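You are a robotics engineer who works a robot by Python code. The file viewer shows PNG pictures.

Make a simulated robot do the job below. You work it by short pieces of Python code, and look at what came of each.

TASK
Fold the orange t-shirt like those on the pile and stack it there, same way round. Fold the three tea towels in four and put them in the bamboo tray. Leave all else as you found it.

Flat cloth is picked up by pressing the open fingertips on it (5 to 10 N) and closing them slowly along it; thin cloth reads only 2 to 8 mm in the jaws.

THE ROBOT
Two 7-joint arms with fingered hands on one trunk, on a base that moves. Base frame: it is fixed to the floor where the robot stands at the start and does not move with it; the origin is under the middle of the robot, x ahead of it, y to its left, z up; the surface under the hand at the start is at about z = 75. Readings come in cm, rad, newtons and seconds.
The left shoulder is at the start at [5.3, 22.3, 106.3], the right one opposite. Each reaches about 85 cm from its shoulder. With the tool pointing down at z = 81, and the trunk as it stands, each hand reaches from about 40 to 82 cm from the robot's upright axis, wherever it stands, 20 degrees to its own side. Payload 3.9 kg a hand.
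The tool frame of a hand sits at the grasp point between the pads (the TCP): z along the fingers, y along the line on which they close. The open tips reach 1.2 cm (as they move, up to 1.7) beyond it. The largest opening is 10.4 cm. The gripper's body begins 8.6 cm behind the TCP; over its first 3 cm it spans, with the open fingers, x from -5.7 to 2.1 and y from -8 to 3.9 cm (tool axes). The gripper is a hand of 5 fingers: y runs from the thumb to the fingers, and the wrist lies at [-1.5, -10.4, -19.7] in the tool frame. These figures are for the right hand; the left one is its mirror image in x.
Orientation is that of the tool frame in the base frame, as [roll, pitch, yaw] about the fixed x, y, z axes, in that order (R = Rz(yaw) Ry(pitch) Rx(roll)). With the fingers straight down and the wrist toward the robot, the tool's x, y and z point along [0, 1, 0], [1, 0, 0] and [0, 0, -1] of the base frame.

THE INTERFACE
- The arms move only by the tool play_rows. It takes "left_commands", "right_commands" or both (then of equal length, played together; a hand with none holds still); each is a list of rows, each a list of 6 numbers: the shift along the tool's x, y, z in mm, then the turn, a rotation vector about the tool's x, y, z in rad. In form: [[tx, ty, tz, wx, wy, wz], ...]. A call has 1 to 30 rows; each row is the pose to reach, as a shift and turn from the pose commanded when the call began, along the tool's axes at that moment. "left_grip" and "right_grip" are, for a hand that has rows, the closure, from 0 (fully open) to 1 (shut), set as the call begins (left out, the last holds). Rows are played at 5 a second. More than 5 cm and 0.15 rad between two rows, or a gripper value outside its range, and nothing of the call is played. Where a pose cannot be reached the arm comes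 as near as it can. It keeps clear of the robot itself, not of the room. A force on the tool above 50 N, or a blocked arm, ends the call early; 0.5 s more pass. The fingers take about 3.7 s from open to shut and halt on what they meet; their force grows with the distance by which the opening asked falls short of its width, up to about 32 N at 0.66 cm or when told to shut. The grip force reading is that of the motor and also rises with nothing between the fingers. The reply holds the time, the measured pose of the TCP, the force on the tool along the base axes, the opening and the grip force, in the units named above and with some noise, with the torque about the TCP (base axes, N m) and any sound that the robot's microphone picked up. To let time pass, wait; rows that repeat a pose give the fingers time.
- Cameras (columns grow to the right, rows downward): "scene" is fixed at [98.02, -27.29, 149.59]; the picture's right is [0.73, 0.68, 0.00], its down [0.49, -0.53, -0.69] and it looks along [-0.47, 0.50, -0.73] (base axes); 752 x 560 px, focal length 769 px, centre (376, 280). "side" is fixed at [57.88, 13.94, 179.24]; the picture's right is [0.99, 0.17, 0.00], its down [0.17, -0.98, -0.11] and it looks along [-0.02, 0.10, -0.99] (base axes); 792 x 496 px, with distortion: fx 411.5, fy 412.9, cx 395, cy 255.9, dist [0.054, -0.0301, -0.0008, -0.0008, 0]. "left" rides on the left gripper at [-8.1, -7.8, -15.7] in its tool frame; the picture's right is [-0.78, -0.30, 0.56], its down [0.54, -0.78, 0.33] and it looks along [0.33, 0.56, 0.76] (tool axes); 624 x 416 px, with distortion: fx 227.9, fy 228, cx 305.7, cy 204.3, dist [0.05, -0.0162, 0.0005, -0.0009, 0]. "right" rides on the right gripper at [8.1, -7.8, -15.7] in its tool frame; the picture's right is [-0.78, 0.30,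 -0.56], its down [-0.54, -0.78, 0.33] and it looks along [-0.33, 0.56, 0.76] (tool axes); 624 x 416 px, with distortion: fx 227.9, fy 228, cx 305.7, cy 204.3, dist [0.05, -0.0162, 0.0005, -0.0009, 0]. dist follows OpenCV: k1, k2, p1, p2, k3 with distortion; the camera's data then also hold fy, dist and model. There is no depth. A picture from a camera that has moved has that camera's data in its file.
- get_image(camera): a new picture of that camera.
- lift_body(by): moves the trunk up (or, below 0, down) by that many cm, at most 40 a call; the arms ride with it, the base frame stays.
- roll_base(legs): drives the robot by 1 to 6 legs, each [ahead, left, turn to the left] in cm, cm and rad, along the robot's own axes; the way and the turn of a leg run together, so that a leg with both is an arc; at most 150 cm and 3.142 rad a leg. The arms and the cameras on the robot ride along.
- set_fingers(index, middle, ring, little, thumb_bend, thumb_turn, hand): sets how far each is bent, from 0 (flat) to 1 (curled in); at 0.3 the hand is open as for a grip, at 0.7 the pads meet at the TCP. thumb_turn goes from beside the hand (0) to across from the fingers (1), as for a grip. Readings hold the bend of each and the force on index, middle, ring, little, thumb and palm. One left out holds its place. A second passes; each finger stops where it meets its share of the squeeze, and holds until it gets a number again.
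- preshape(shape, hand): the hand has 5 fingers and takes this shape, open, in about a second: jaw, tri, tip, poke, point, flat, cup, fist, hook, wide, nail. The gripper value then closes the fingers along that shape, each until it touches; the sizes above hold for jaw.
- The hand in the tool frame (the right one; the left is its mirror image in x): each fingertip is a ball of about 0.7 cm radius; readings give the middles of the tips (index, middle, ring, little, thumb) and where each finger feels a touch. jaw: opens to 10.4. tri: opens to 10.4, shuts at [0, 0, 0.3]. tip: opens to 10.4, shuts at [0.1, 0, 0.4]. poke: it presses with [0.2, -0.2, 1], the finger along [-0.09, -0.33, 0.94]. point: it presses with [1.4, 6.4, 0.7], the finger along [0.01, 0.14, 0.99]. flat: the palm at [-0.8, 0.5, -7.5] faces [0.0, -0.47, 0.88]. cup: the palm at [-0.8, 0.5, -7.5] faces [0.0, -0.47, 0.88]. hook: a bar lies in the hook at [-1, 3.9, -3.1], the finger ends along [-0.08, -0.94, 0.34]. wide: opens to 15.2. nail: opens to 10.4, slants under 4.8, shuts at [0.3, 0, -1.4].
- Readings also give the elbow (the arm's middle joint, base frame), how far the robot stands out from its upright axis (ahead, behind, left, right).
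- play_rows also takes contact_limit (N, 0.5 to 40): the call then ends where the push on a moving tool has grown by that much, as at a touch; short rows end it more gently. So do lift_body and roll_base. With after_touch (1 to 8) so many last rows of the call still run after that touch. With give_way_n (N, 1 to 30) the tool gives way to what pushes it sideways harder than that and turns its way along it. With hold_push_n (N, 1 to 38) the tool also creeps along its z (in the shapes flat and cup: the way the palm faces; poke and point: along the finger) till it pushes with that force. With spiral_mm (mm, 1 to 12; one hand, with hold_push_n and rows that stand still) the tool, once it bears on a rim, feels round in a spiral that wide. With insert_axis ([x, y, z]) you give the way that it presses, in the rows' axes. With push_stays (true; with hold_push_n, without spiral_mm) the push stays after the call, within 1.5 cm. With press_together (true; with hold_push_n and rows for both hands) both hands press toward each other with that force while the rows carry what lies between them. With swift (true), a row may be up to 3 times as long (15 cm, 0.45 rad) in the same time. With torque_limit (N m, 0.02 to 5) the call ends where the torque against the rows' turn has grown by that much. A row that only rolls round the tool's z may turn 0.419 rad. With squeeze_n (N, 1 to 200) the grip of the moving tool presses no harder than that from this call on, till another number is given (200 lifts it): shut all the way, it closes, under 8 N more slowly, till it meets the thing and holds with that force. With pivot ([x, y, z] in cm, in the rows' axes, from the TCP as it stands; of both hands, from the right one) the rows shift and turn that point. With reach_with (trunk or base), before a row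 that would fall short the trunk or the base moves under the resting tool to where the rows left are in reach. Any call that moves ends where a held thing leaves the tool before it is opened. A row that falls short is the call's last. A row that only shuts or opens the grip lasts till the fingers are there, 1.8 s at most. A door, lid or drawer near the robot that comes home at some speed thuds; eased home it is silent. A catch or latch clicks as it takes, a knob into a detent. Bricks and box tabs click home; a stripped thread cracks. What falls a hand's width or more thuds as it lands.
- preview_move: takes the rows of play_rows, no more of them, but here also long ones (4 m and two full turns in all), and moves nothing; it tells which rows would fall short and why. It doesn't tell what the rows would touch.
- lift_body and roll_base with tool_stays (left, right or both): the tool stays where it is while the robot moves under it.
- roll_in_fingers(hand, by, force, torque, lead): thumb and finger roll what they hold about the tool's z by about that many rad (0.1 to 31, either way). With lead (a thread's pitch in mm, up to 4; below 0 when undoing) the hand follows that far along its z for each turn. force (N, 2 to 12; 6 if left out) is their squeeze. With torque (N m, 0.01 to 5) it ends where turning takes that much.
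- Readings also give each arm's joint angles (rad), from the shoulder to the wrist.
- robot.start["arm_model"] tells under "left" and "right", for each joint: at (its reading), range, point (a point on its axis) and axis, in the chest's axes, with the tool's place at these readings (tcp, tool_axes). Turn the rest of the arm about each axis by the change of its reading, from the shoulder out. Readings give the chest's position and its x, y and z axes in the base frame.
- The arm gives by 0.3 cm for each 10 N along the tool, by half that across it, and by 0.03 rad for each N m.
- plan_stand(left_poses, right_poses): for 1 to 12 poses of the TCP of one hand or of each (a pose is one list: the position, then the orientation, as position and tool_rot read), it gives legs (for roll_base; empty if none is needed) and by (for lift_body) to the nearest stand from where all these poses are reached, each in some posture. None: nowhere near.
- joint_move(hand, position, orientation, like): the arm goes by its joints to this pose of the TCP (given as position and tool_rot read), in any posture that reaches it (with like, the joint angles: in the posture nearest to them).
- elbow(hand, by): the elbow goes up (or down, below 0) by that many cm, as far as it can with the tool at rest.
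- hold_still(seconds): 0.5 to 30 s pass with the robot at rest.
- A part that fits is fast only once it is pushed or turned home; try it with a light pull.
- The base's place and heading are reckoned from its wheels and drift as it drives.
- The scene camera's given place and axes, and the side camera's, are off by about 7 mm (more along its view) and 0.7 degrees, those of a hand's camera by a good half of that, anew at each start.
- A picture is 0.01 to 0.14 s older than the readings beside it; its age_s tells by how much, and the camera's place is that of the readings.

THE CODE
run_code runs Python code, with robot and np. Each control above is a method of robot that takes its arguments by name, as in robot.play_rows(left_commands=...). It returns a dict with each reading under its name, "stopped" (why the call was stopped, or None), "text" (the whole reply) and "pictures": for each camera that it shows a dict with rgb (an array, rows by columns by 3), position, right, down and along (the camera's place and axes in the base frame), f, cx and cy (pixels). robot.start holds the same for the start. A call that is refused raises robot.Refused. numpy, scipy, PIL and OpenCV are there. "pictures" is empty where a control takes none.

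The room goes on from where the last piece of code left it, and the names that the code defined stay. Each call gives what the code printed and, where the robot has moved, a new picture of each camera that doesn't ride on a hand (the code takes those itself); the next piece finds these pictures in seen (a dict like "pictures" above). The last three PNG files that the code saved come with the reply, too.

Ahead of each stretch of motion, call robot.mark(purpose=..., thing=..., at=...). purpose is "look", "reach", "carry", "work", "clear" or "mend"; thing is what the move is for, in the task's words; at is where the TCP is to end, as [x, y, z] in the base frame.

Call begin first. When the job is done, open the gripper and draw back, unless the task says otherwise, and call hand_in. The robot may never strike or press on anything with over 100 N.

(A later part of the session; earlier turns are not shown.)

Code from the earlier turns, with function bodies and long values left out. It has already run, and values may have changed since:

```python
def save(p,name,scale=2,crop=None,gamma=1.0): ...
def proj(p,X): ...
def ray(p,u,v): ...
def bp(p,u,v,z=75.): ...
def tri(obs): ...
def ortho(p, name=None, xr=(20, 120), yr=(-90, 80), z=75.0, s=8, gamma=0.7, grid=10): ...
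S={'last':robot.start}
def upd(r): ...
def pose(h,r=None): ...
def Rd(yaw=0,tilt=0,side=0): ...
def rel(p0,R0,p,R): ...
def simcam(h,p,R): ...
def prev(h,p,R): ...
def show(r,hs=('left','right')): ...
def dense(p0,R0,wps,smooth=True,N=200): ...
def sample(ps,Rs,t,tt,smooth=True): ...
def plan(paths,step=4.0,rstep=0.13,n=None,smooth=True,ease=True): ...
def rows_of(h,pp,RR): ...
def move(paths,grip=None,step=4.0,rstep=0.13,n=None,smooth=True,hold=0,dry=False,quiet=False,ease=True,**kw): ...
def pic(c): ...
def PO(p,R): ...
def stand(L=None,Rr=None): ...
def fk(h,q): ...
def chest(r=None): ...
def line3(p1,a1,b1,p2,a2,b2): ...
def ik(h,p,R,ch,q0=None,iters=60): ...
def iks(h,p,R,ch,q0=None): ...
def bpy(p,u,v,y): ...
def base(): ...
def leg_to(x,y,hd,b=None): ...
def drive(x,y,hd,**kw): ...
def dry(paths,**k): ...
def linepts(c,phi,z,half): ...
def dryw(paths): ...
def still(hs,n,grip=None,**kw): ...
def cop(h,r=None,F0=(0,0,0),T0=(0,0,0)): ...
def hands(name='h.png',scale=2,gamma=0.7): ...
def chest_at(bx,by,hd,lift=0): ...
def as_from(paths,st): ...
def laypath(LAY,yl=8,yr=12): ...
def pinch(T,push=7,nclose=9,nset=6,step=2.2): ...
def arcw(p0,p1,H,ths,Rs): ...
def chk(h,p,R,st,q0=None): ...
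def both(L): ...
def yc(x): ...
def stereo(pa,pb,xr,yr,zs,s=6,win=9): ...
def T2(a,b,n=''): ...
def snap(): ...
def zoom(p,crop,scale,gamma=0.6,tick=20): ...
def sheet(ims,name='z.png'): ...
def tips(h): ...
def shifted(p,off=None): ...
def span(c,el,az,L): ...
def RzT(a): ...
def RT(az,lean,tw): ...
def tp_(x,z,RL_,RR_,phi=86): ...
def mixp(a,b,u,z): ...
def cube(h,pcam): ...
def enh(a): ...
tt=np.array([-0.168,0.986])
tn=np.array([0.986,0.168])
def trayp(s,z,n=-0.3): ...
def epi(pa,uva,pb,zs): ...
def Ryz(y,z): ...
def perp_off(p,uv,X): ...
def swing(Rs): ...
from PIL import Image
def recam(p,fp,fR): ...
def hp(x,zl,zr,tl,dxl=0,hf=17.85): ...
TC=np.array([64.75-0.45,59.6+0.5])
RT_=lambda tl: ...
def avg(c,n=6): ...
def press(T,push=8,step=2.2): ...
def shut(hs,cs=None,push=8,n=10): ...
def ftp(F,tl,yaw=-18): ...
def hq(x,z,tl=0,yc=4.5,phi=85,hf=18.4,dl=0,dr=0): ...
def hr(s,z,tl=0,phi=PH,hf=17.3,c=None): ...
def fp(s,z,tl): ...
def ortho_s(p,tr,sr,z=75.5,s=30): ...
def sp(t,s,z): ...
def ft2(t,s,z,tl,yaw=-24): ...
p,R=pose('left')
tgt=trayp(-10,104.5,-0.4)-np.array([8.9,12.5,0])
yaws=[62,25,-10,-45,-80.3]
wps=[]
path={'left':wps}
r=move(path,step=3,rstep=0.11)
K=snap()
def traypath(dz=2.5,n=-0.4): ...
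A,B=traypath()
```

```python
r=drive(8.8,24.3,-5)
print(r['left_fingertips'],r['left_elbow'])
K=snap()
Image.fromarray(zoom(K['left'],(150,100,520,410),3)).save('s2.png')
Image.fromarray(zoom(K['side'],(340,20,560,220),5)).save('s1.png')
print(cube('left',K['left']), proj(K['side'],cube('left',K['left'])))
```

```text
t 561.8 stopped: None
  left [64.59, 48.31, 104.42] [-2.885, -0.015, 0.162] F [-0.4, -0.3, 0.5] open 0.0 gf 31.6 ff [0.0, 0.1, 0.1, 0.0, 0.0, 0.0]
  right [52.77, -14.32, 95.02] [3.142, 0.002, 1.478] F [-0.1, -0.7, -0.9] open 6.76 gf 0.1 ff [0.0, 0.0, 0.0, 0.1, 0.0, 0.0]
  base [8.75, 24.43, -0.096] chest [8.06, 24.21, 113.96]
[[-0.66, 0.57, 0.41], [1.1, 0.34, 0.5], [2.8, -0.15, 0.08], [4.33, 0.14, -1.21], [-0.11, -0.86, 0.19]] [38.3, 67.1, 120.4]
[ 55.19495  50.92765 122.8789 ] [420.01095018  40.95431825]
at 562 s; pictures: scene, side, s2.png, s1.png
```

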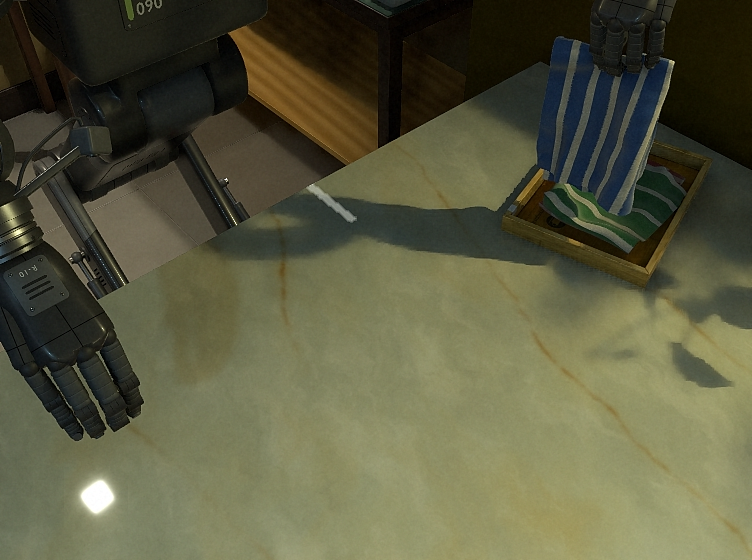

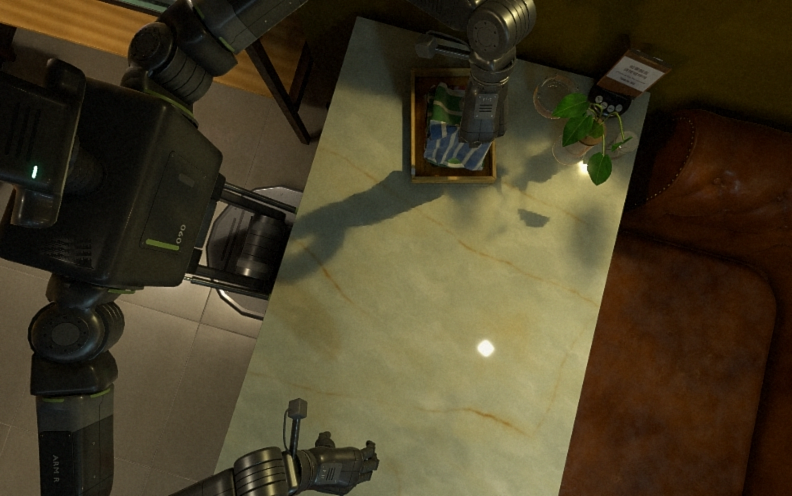

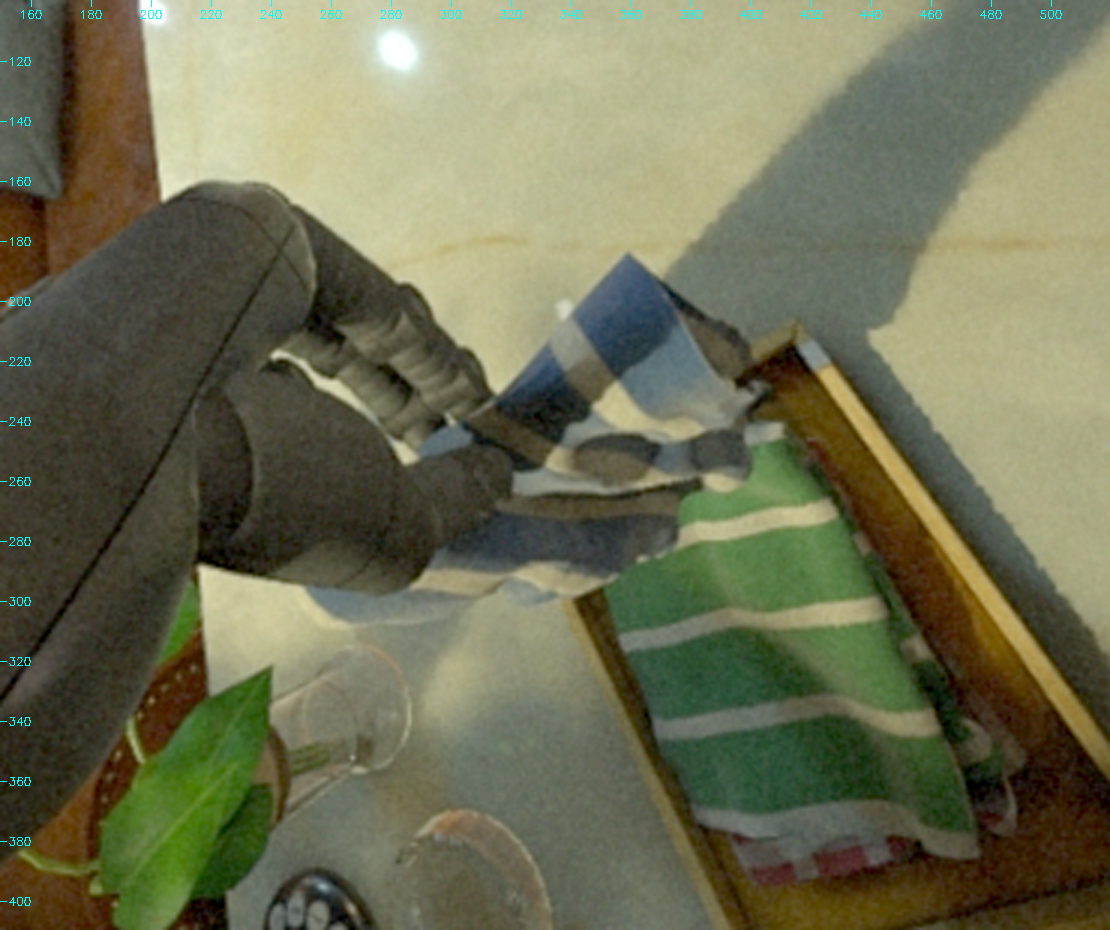

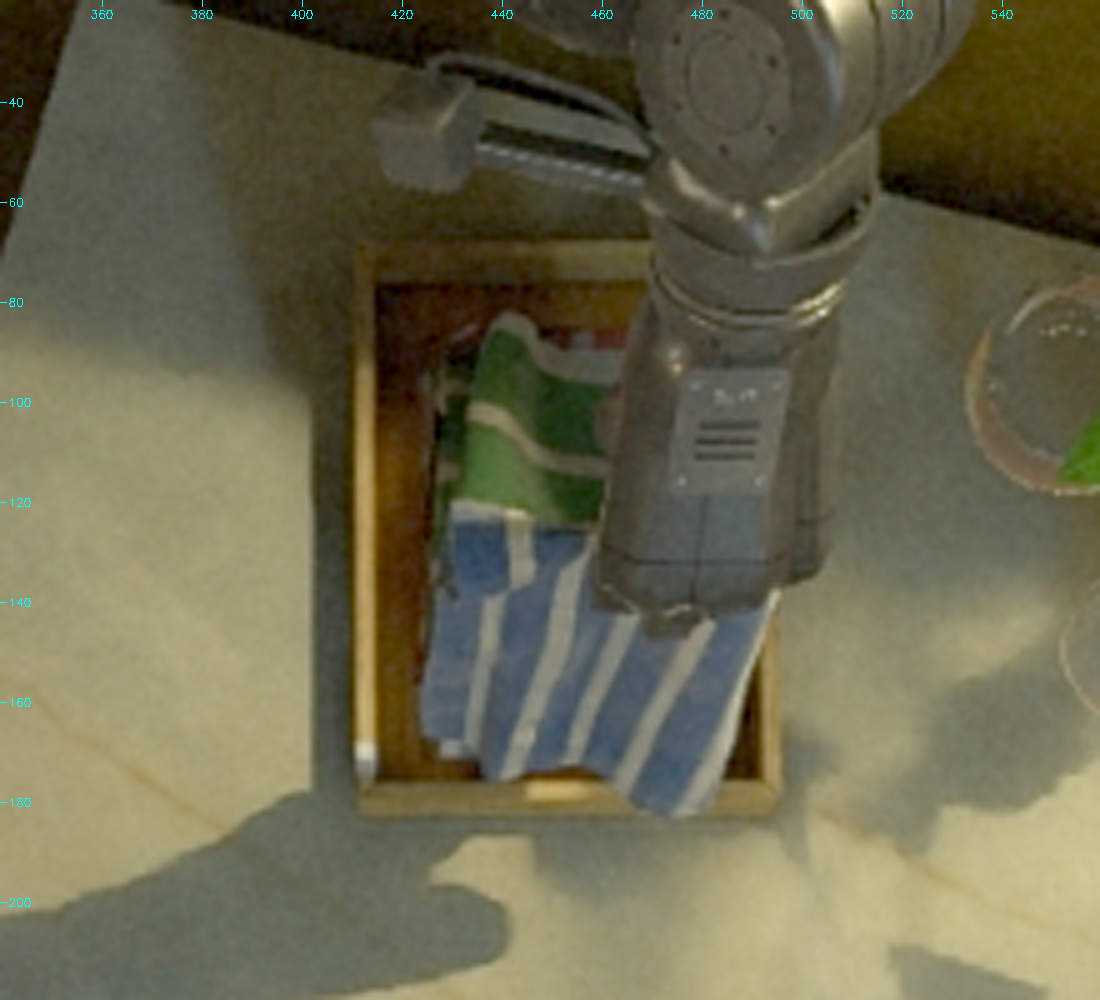

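```python
for h,(u,v) in [('left',(424.3,47)),('right',(297,408.5))]:
    c=cube(h,K[h]); print(h,c,proj(K['side'],c), c-bp(K['side'],u,v,c[2])+(0.19,0,0))
for uv in [(415,207.5),(337.5,298)]:
    q=bp(K['left'],*uv,78.4); print(q,(q[:2]-TC)@tt,(q[:2]-TC)@tn)
for uv in [(411,182.5),(496,181.5),(411,68),(494,68)]:
    q=bp(K['side'],*uv,78.4); print('side',q,(q[:2]-(64.75,59.6))@tt,(q[:2]-(64.75,59.6))@tn)
Image.fromarray(zoom(K['scene'],(480,0,730,300),4)).save('s1.png')
Image.fromarray(zoom(K['side'],(260,380,400,496),5)).save('s2.png')
save(K['left'],'c.png',gamma=0.7)
```

```text
left [ 55.19495  50.92765 122.8789 ] [420.01095018  40.95431825] [-0.5652201   0.78783994  0.        ]
right [ 45.05    -4.9016 111.7433] [294.45146609 404.90789302] [-0.31104557  0.47160072  0.        ]
[56.12281429 45.36339234 78.4       ] -13.156527949511407 -10.538455199245274
[75.17968418 56.06644691 78.4       ] -5.804870291916811 10.049731683940946
side [56.91416855 43.2814678  78.4       ] -14.77365306619309 -10.4676432181443
side [77.8209108  47.07252579 78.4       ] -14.548002586676605 10.783302386033322
side [51.98246229 72.63685936 78.4       ] 14.999289663024186 -10.398599806057511
side [72.90126608 76.12687704 78.4       ] 14.926088055789068 10.813663698795864
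at 562 s; pictures: s1.png, s2.png, c.png
```

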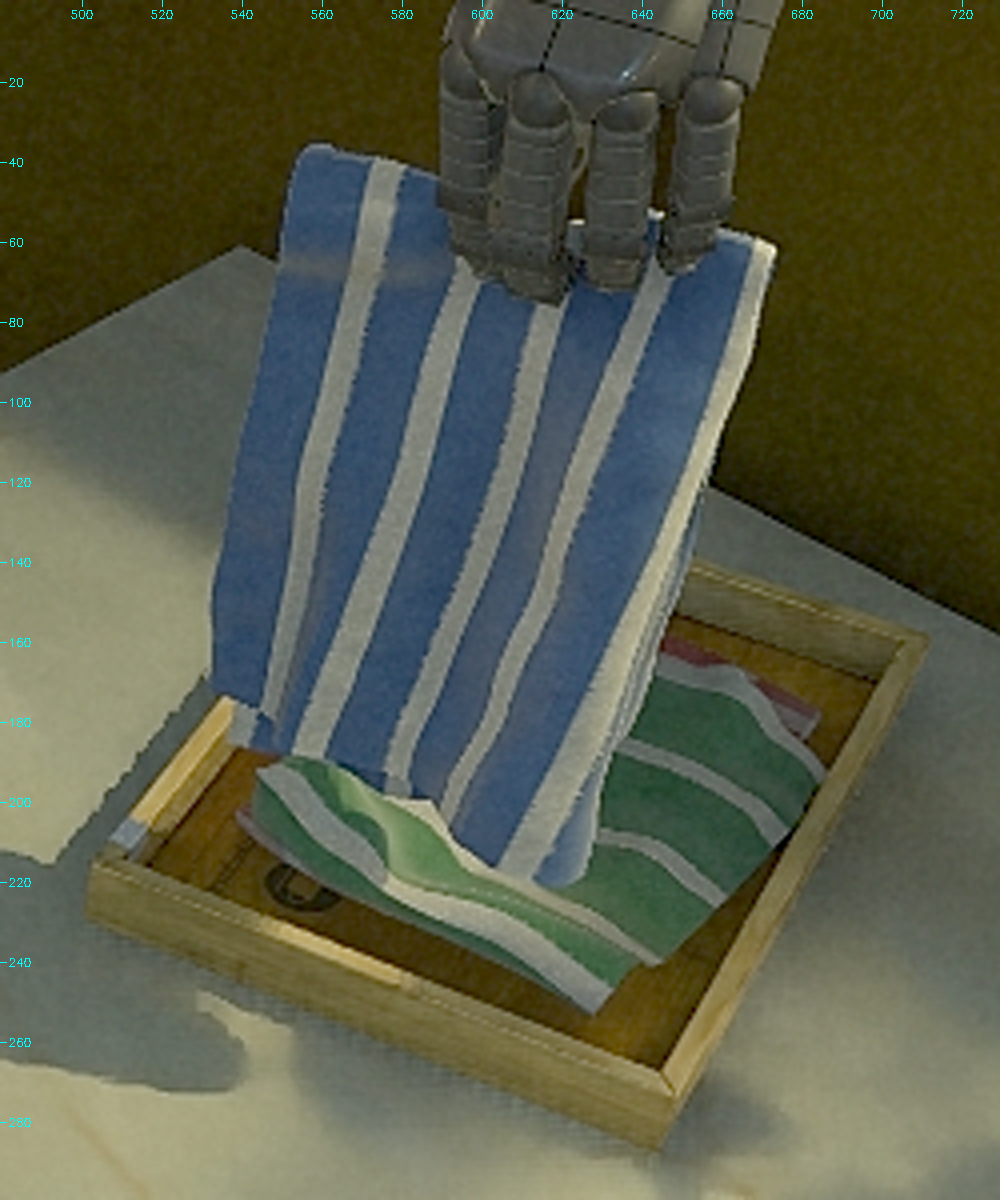

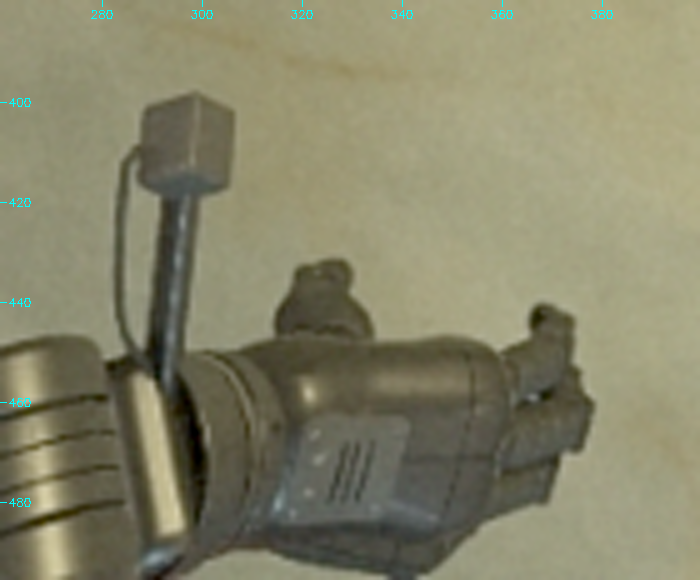

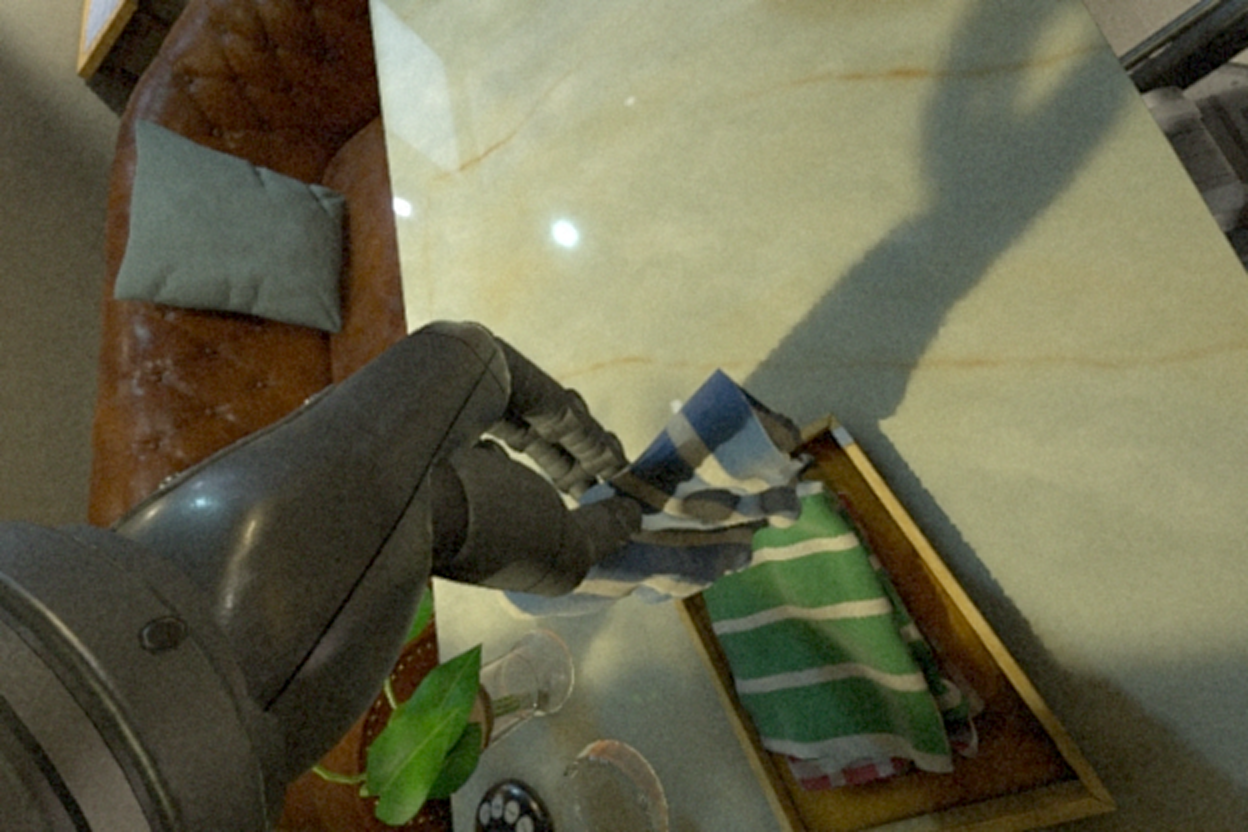

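```python
OFF=np.array([-0.55,0.75]); TCw=np.array([64.75,59.6]); TC=TCw+OFF
def tr(a,b,n):
    X,e=tri([(K['scene'],*a),(K['side'],*b)]); print(n,X.round(1),e,'s',((X[:2]-TCw)@tt).round(1),'n',((X[:2]-TCw)@tn).round(1))
try:
    tr((532,172),(424,166),'hem left front')
    tr((537,186),(428,171),'hem left 2')
    tr((553,188),(438,175.5),'hem stripe1')
    tr((614,220),(473,182),'hem right')
    tr((556,36),(430,120),'top left')
    tr((673,61),(497,137),'top right?')
except Exception as e: print(e)
p,R=pose('left'); print('tcp s,n',(p[:2]-TC)@tt,(p[:2]-TC)@tn,p[2])
```

```text
hem left front [59.2 45.3 86. ] [array([ 1.5, -0.1]), array([-0.8,  0.5])] s -13.2 n -7.9
hem left 2 [60.4 44.8 84.6] [array([ 0.6, -0. ]), array([-0.3,  0.2])] s -13.8 n -6.8
hem stripe1 [63.  43.7 86.3] [array([-1.2,  0.2]), array([ 0.6, -0.3])] s -15.3 n -4.4
hem right [71.5 43.9 85.9] [array([-3.8,  0.5]), array([ 1.8, -0.9])] s -16.6 n 4.0
top left [ 58.2  47.7 104.2] [array([ 5.9, -1.1]), array([-3.1,  2. ])] s -10.6 n -8.5
top right? [ 71.7  46.3 106.7] [array([-5.7,  1.2]), array([ 2.9, -1.5])] s -14.3 n 4.6
tcp s,n -11.93696 -1.6381799999999995 104.42
at 562 s; pictures: none, as the robot has not moved
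```

```python
def sn(q,c=None):
    c=TC if c is None else c
    return np.round([(q[:2]-c)@tt,(q[:2]-c)@tn,q[2]],1)
for z in [103,104,105]:
    print(z,[sn(bp(K['left'],*uv,z)) for uv in [(360,185),(316,234),(290,247),(252,296),(270,307)]])
for z in [85.5]:
    print(z,[sn(bp(K['left'],*uv,z)) for uv in [(401,221),(407,232),(399,257),(376,264),(374,281),(352,293),(330,301)]])
for uv in [(556,36),(673,61),(532,172),(614,220)]:
    print(uv,[sn(bp(K['scene'],*uv,z),TCw) for z in ([103,104,105] if uv[1]<100 else [84,85,86])])
```

```text
103 [array([-14.3,  -7.8, 103. ]), array([-12.8,  -2.2, 103. ]), array([-13.1,   0.8, 103. ]), array([-11.,   7., 103.]), array([ -9.3,   5.4, 103. ])]
104 [array([-14. ,  -7.9, 104. ]), array([-12.5,  -2.6, 104. ]), array([-12.8,   0.2, 104. ]), array([-10.9,   6.1, 104. ]), array([ -9.2,   4.6, 104. ])]
105 [array([-13.7,  -8. , 105. ]), array([-12.3,  -3. , 105. ]), array([-12.6,  -0.4, 105. ]), array([-10.7,   5.2, 105. ]), array([ -9.2,   3.7, 105. ])]
85.5 [array([-11.9,  -7.8,  85.5]), array([-10.2,  -7.6,  85.5]), array([-7.7, -4.8, 85.5]), array([-8.3, -1.4, 85.5]), array([-6.3,  0.2, 85.5]), array([-6.2,  4.2, 85.5]), array([-6.5,  8.2, 85.5])]
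(556, 36) [array([ -9.1,  -9.6, 103. ]), array([-10.9,  -9. , 104. ]), array([-12.6,  -8.5, 105. ])]
(673, 61) [array([ -7. ,   3.8, 103. ]), array([ -8.8,   4.2, 104. ]), array([-10.6,   4.5, 105. ])]
(532, 172) [array([-10.9,  -8.9,  84. ]), array([-12.1,  -8.5,  85. ]), array([-13.3,  -8.1,  86. ])]
(614, 220) [array([-14.,   4.,  84.]), array([-15.2,   4.2,  85. ]), array([-16.4,   4.4,  86. ])]
at 562 s; pictures: none, as the robot has not moved
```

```python
path={'left':[(trayp(1,104.6,-0.5),RT_(-20)),(trayp(11.5,103.0,0.1),RT_(-25))]}
B=[(trayp(10.9,97.2,0.1),RT_(-25)),(trayp(5.5,91.8,0.1),RT_(-23)),(trayp(-1.8,86.0,0.1),RT_(-20)),(trayp(-8.0,82.2,0.1),RT_(-17))]
d=dry({'left':path['left']+B},step=3); print(d)
if 'every' in d:
    robot.mark(purpose='carry',thing='blue tea towel to the bamboo tray',at=[float(v) for v in trayp(-8,82.2,0.1)])
    r=move(path,step=2.5)
    print(r['left_fingertips'],r['left_elbow'])
K=snap()
Image.fromarray(zoom(K['scene'],(480,0,752,300),4)).save('s1.png')
Image.fromarray(zoom(K['side'],(380,0,560,200),5)).save('s2.png')
Image.fromarray(zoom(K['left'],(200,90,520,380),3)).save('s3.png')
```

```text
[27] every row is in reach
t 567.5 stopped: None
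  left [62.33, 71.65, 102.91] [-2.705, -0.017, 0.165] F [-0.8, -0.2, 0.7] open 0.0 gf 32.0 ff [0.0, 0.1, 0.0, 0.1, 0.0, 0.0]
[[-0.66, 0.57, 0.41], [1.08, 0.43, 0.67], [2.8, -0.15, 0.08], [4.33, 0.14, -1.21], [-0.11, -0.86, 0.19]] [33.5, 71.9, 119.3]
at 568 s; pictures: scene, side, s1.png, s2.png, s3.png
```

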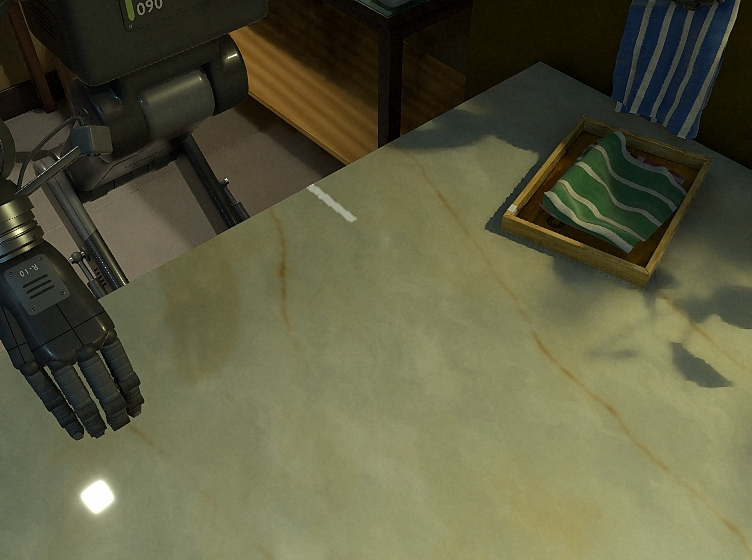

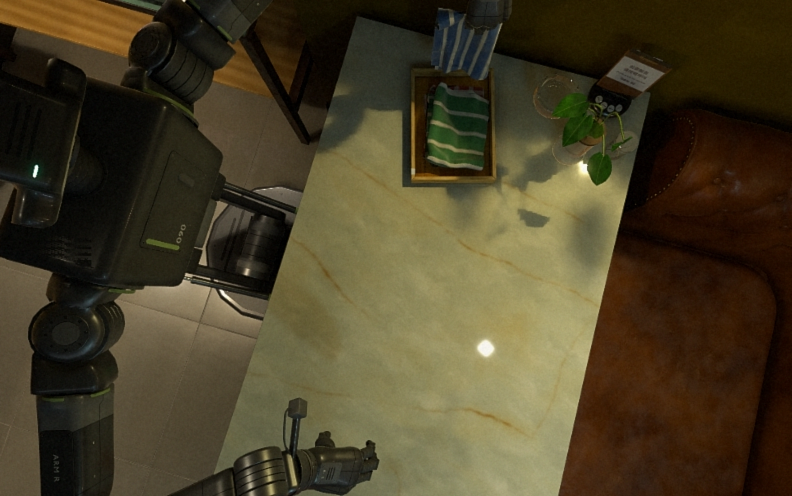

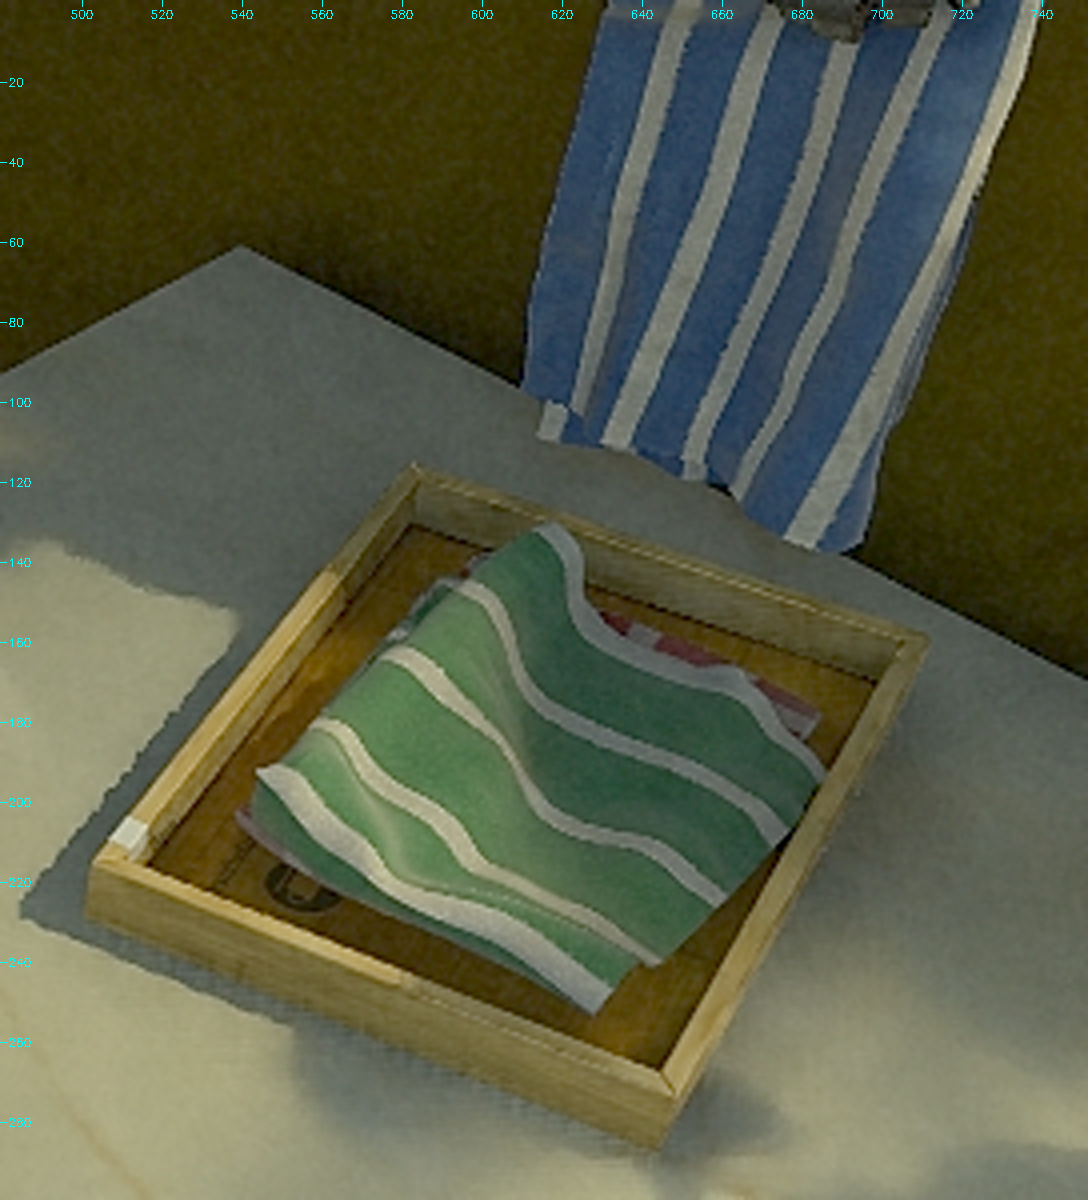

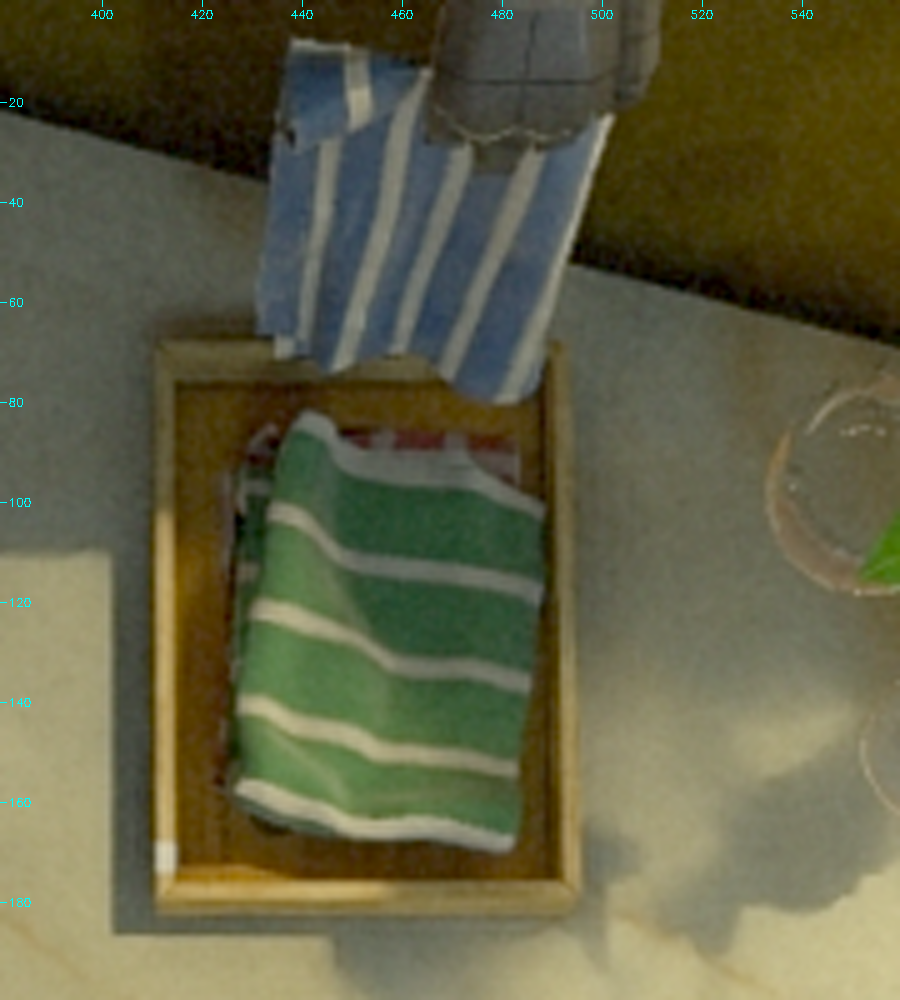

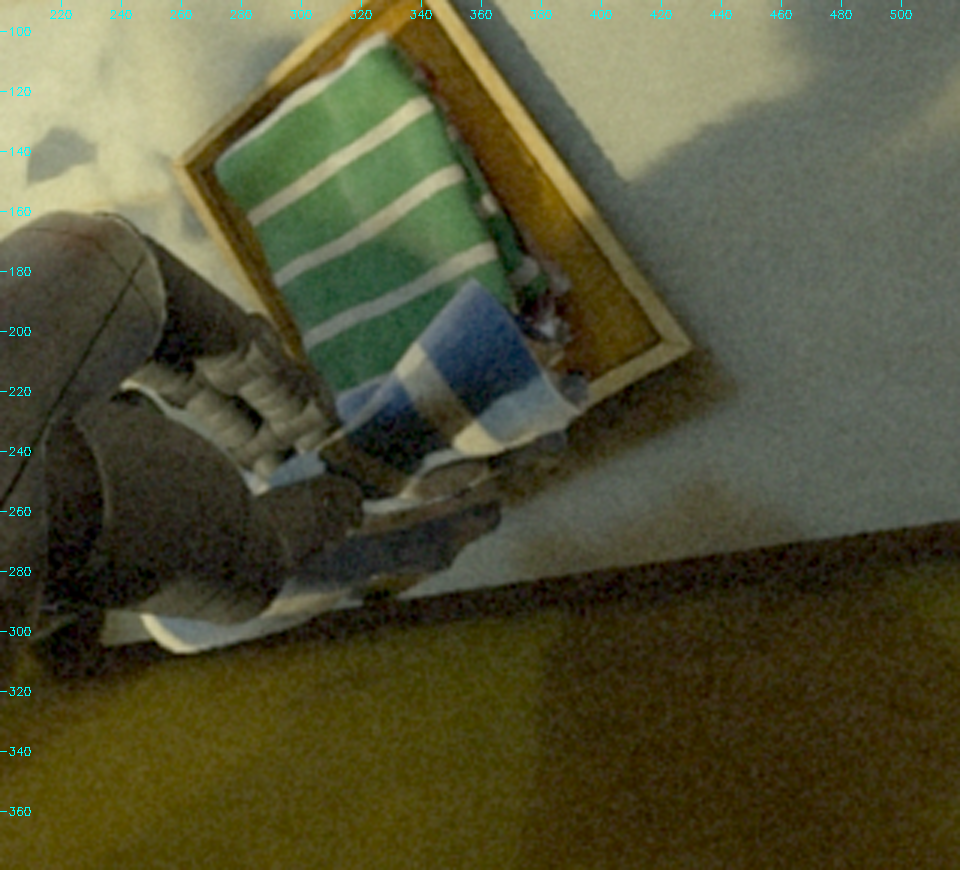

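```python
tr((610.5,97),(431,66),'hem left front')
tr((618,109),(436,71),'hem left 2')
tr((634,111),(448,73),'hem stripe2')
tr((653,118),(460,70),'hem stripe3')
tr((665,124),(469,75),'hem stripe4')
tr((680,136),(481,80),'hem right stripe')
tr((617,131),(442,82),'green far left peak')
tr((545,192),(427,157),'green near left')
tr((629,252),(481,169),'green near right')
tr((685,193),(488,101),'green far right')
tr((667,167),(472,90),'green far mid-right')
tr((630,157),(450,91),'green far mid-left')
tr((575,162),(430,121),'green stripe3 left')
```

```text
hem left front [56.7 70.1 84.4] [array([ 2.7, -0.5]), array([-1.5,  1. ])] s 11.7 n -6.2
hem left 2 [58.2 70.1 83. ] [array([ 1.6, -0.3]), array([-0.9,  0.6])] s 11.4 n -4.7
hem stripe2 [61.1 69.2 84.4] [array([ 2. , -0.4]), array([-1.1,  0.7])] s 10.1 n -2.0
hem stripe3 [63.7 70.7 83.7] [array([ 3.1, -0.6]), array([-1.6,  1. ])] s 11.1 n 0.9
hem stripe4 [66.1 69.5 84.4] [array([ 2.7, -0.5]), array([-1.4,  0.9])] s 9.5 n 3.0
hem right stripe [69.  68.8 84.1] [array([ 3.7, -0.7]), array([-1.9,  1.2])] s 8.3 n 5.7
green far left peak [59.9 68.6 80.6] [array([ 4. , -0.7]), array([-2.1,  1.3])] s 9.7 n -3.3
green near left [59.5 49.6 80.2] [array([ 2.1, -0.2]), array([-1.1,  0.7])] s -9.0 n -6.8
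green near right [73.5 49.6 77.7] [array([ 2.9, -0.3]), array([-1.4,  0.8])] s -11.3 n 6.9
green far right [72.7 68.2 76. ] [array([ 3.6, -0.6]), array([-1.8,  1.1])] s 7.2 n 9.2
green far mid-right [68.2 69.8 77.4] [array([ 1.8, -0.3]), array([-0.9,  0.6])] s 9.5 n 5.1
green far mid-left [62.6 68.9 77. ] [array([ 2. , -0.3]), array([-1. ,  0.7])] s 9.5 n -0.5
green stripe3 left [58.7 58.9 79.7] [array([ 2.8, -0.4]), array([-1.4,  0.9])] s 0.3 n -6.1
at 568 s; pictures: none, as the robot has not moved
```

```python
B=[(trayp(9.9,97.2,0.0),RT_(-25)),(trayp(4.7,91.8,0.0),RT_(-23)),(trayp(-2.6,86.0,-0.1),RT_(-20)),(trayp(-8.7,82.3,-0.2),RT_(-17))]
d=dry({'left':B},step=2); print(d)
if 'every' in d:
    robot.mark(purpose='carry',thing='blue tea towel onto the stack in the bamboo tray',at=[float(v) for v in B[-1][0]])
    r=move({'left':B},step=1.6)
    print(r['left_fingertips'],r['left_elbow'])
K=snap()
Image.fromarray(zoom(K['scene'],(480,60,752,300),4)).save('s1.png')
Image.fromarray(zoom(K['side'],(380,30,560,200),5)).save('s2.png')
Image.fromarray(zoom(K['left'],(160,110,560,416),3)).save('s3.png')
```

```text
[19] every row is in reach
t 574.6 stopped: None
  left [65.44, 51.73, 82.33] [-2.847, -0.018, 0.164] F [-0.4, -0.2, 0.8] open 0.0 gf 32.1 ff [0.0, 0.0, 0.0, 0.0, 0.1, 0.0]
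[[-0.66, 0.57, 0.41], [1.08, 0.43, 0.67], [2.8, -0.15, 0.08], [4.33, 0.14, -1.21], [-0.11, -0.86, 0.19]] [38.6, 67.7, 111.5]
at 575 s; pictures: scene, side, s1.png, s2.png, s3.png
```

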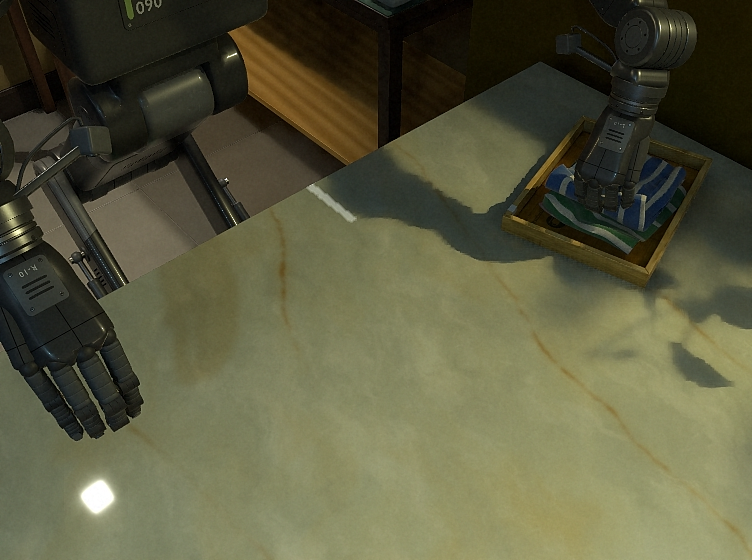

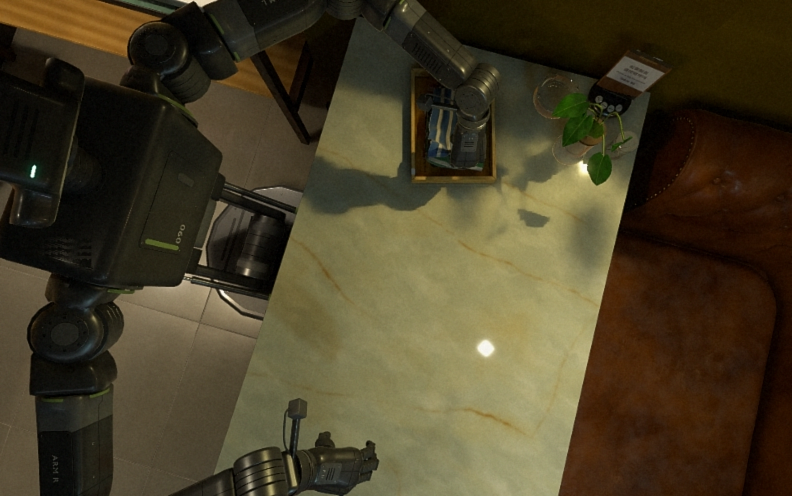

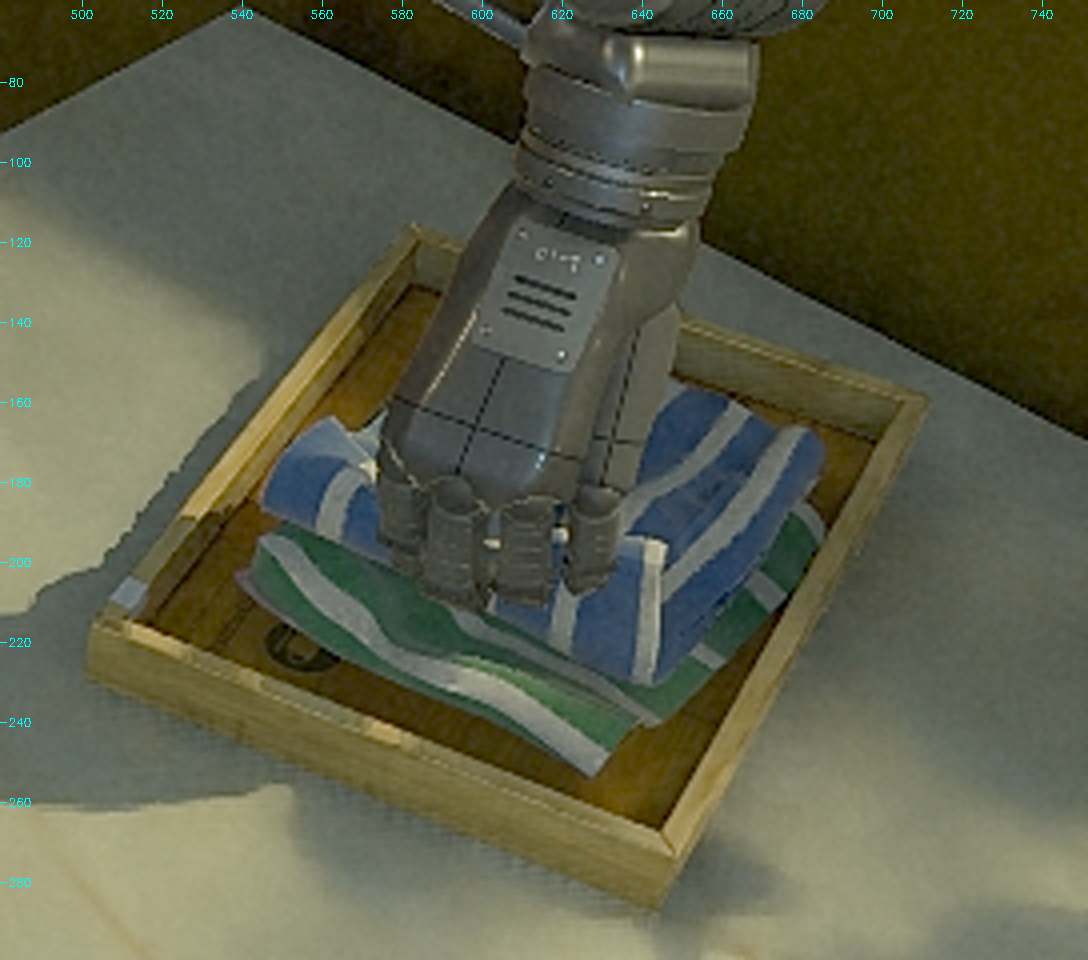

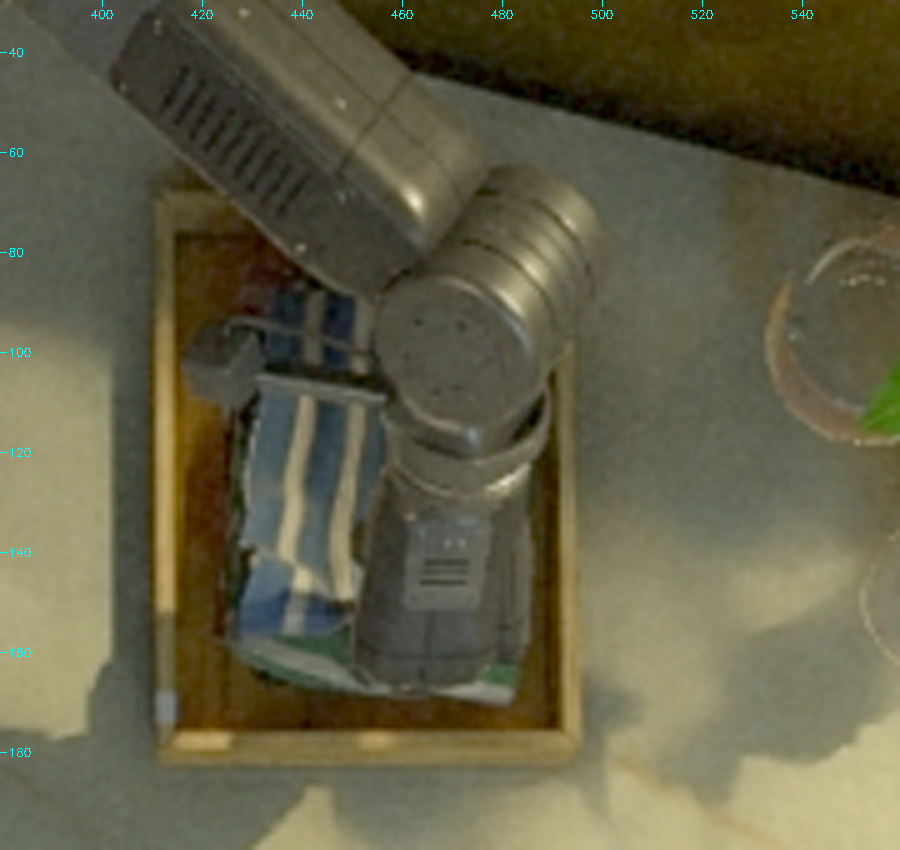

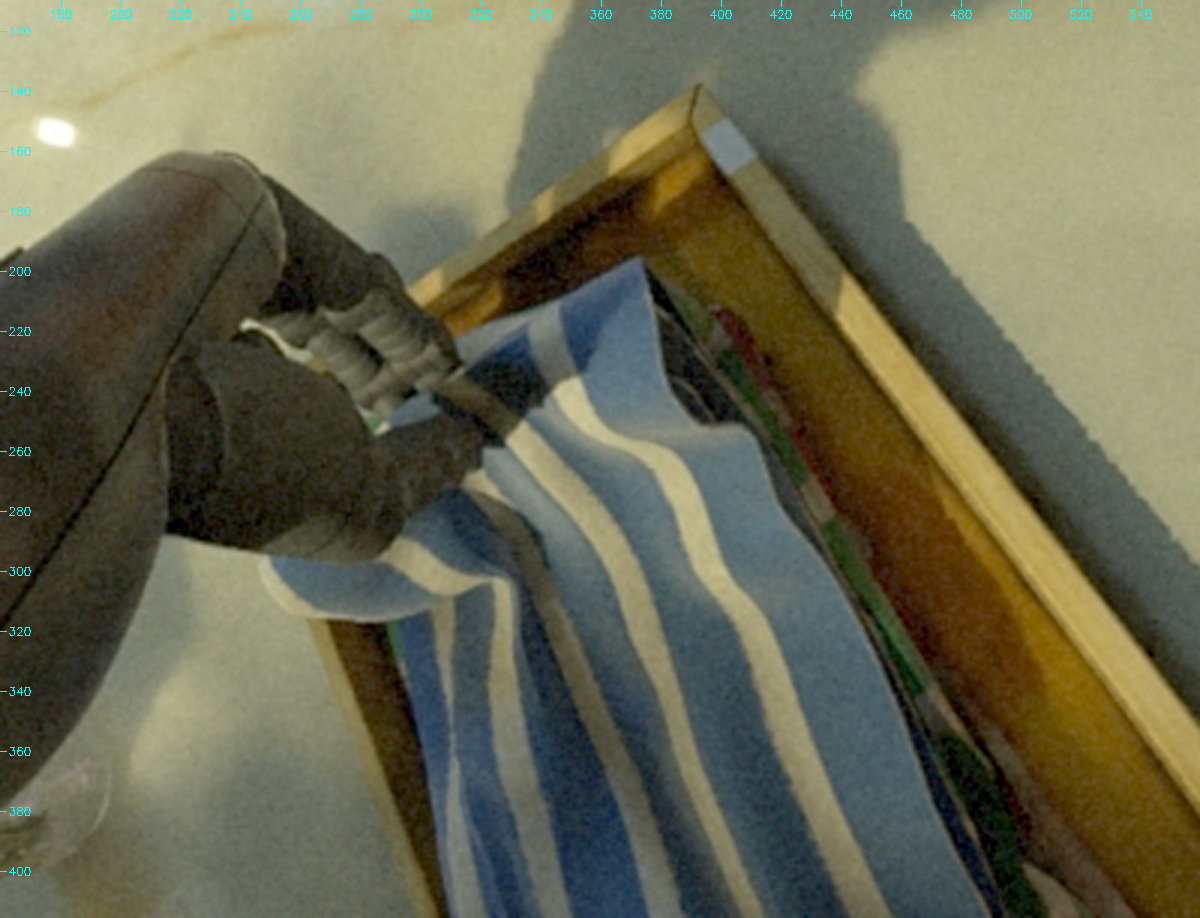

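```python
C=[(trayp(-10.9,83.1,-0.2),RT_(-17)),(trayp(-13.3,86.0,-0.4),RT_(-16)),(trayp(-26,97,-9),RT_(-10))]
d=dry({'left':C},step=2.5); print(d)
if 'every' in d:
    robot.mark(purpose='clear',thing='blue tea towel',at=[float(v) for v in C[-1][0]])
    r=still(['left'],4,grip=0.74)
    if r['left_opening']>1.5:
        r=move({'left':C},step=2.2)
    print(r['left_fingertips'],r['left_elbow'])
K=snap()
Image.fromarray(zoom(K['scene'],(480,60,752,300),4)).save('s1.png')
Image.fromarray(zoom(K['side'],(380,30,560,200),5)).save('s2.png')
Image.fromarray(zoom(K['left'],(160,110,560,416),3)).save('s3.png')
```

```text
[12] every row is in reach
t 576.2 stopped: None
  left [65.44, 51.72, 82.33] [-2.846, -0.018, 0.162] F [-0.4, -0.3, 0.6] open 2.85 gf 0.0 ff [0.1, 0.0, 0.0, 0.0, 0.0, 0.0]
t 579.5 stopped: None
  left [59.69, 33.21, 97.02] [-2.962, -0.016, 0.163] F [0.1, -0.3, 0.6] open 2.83 gf 0.1 ff [0.0, 0.0, 0.0, 0.0, 0.0, 0.1]
[[-0.62, 2.01, 0.43], [1.11, 2.09, 0.42], [2.63, 2.11, 0.03], [4.37, 2.33, -1.26], [0.03, -2.22, 0.26]] [41.0, 64.1, 118.2]
at 580 s; pictures: scene, side, s1.png, s2.png, s3.png
```

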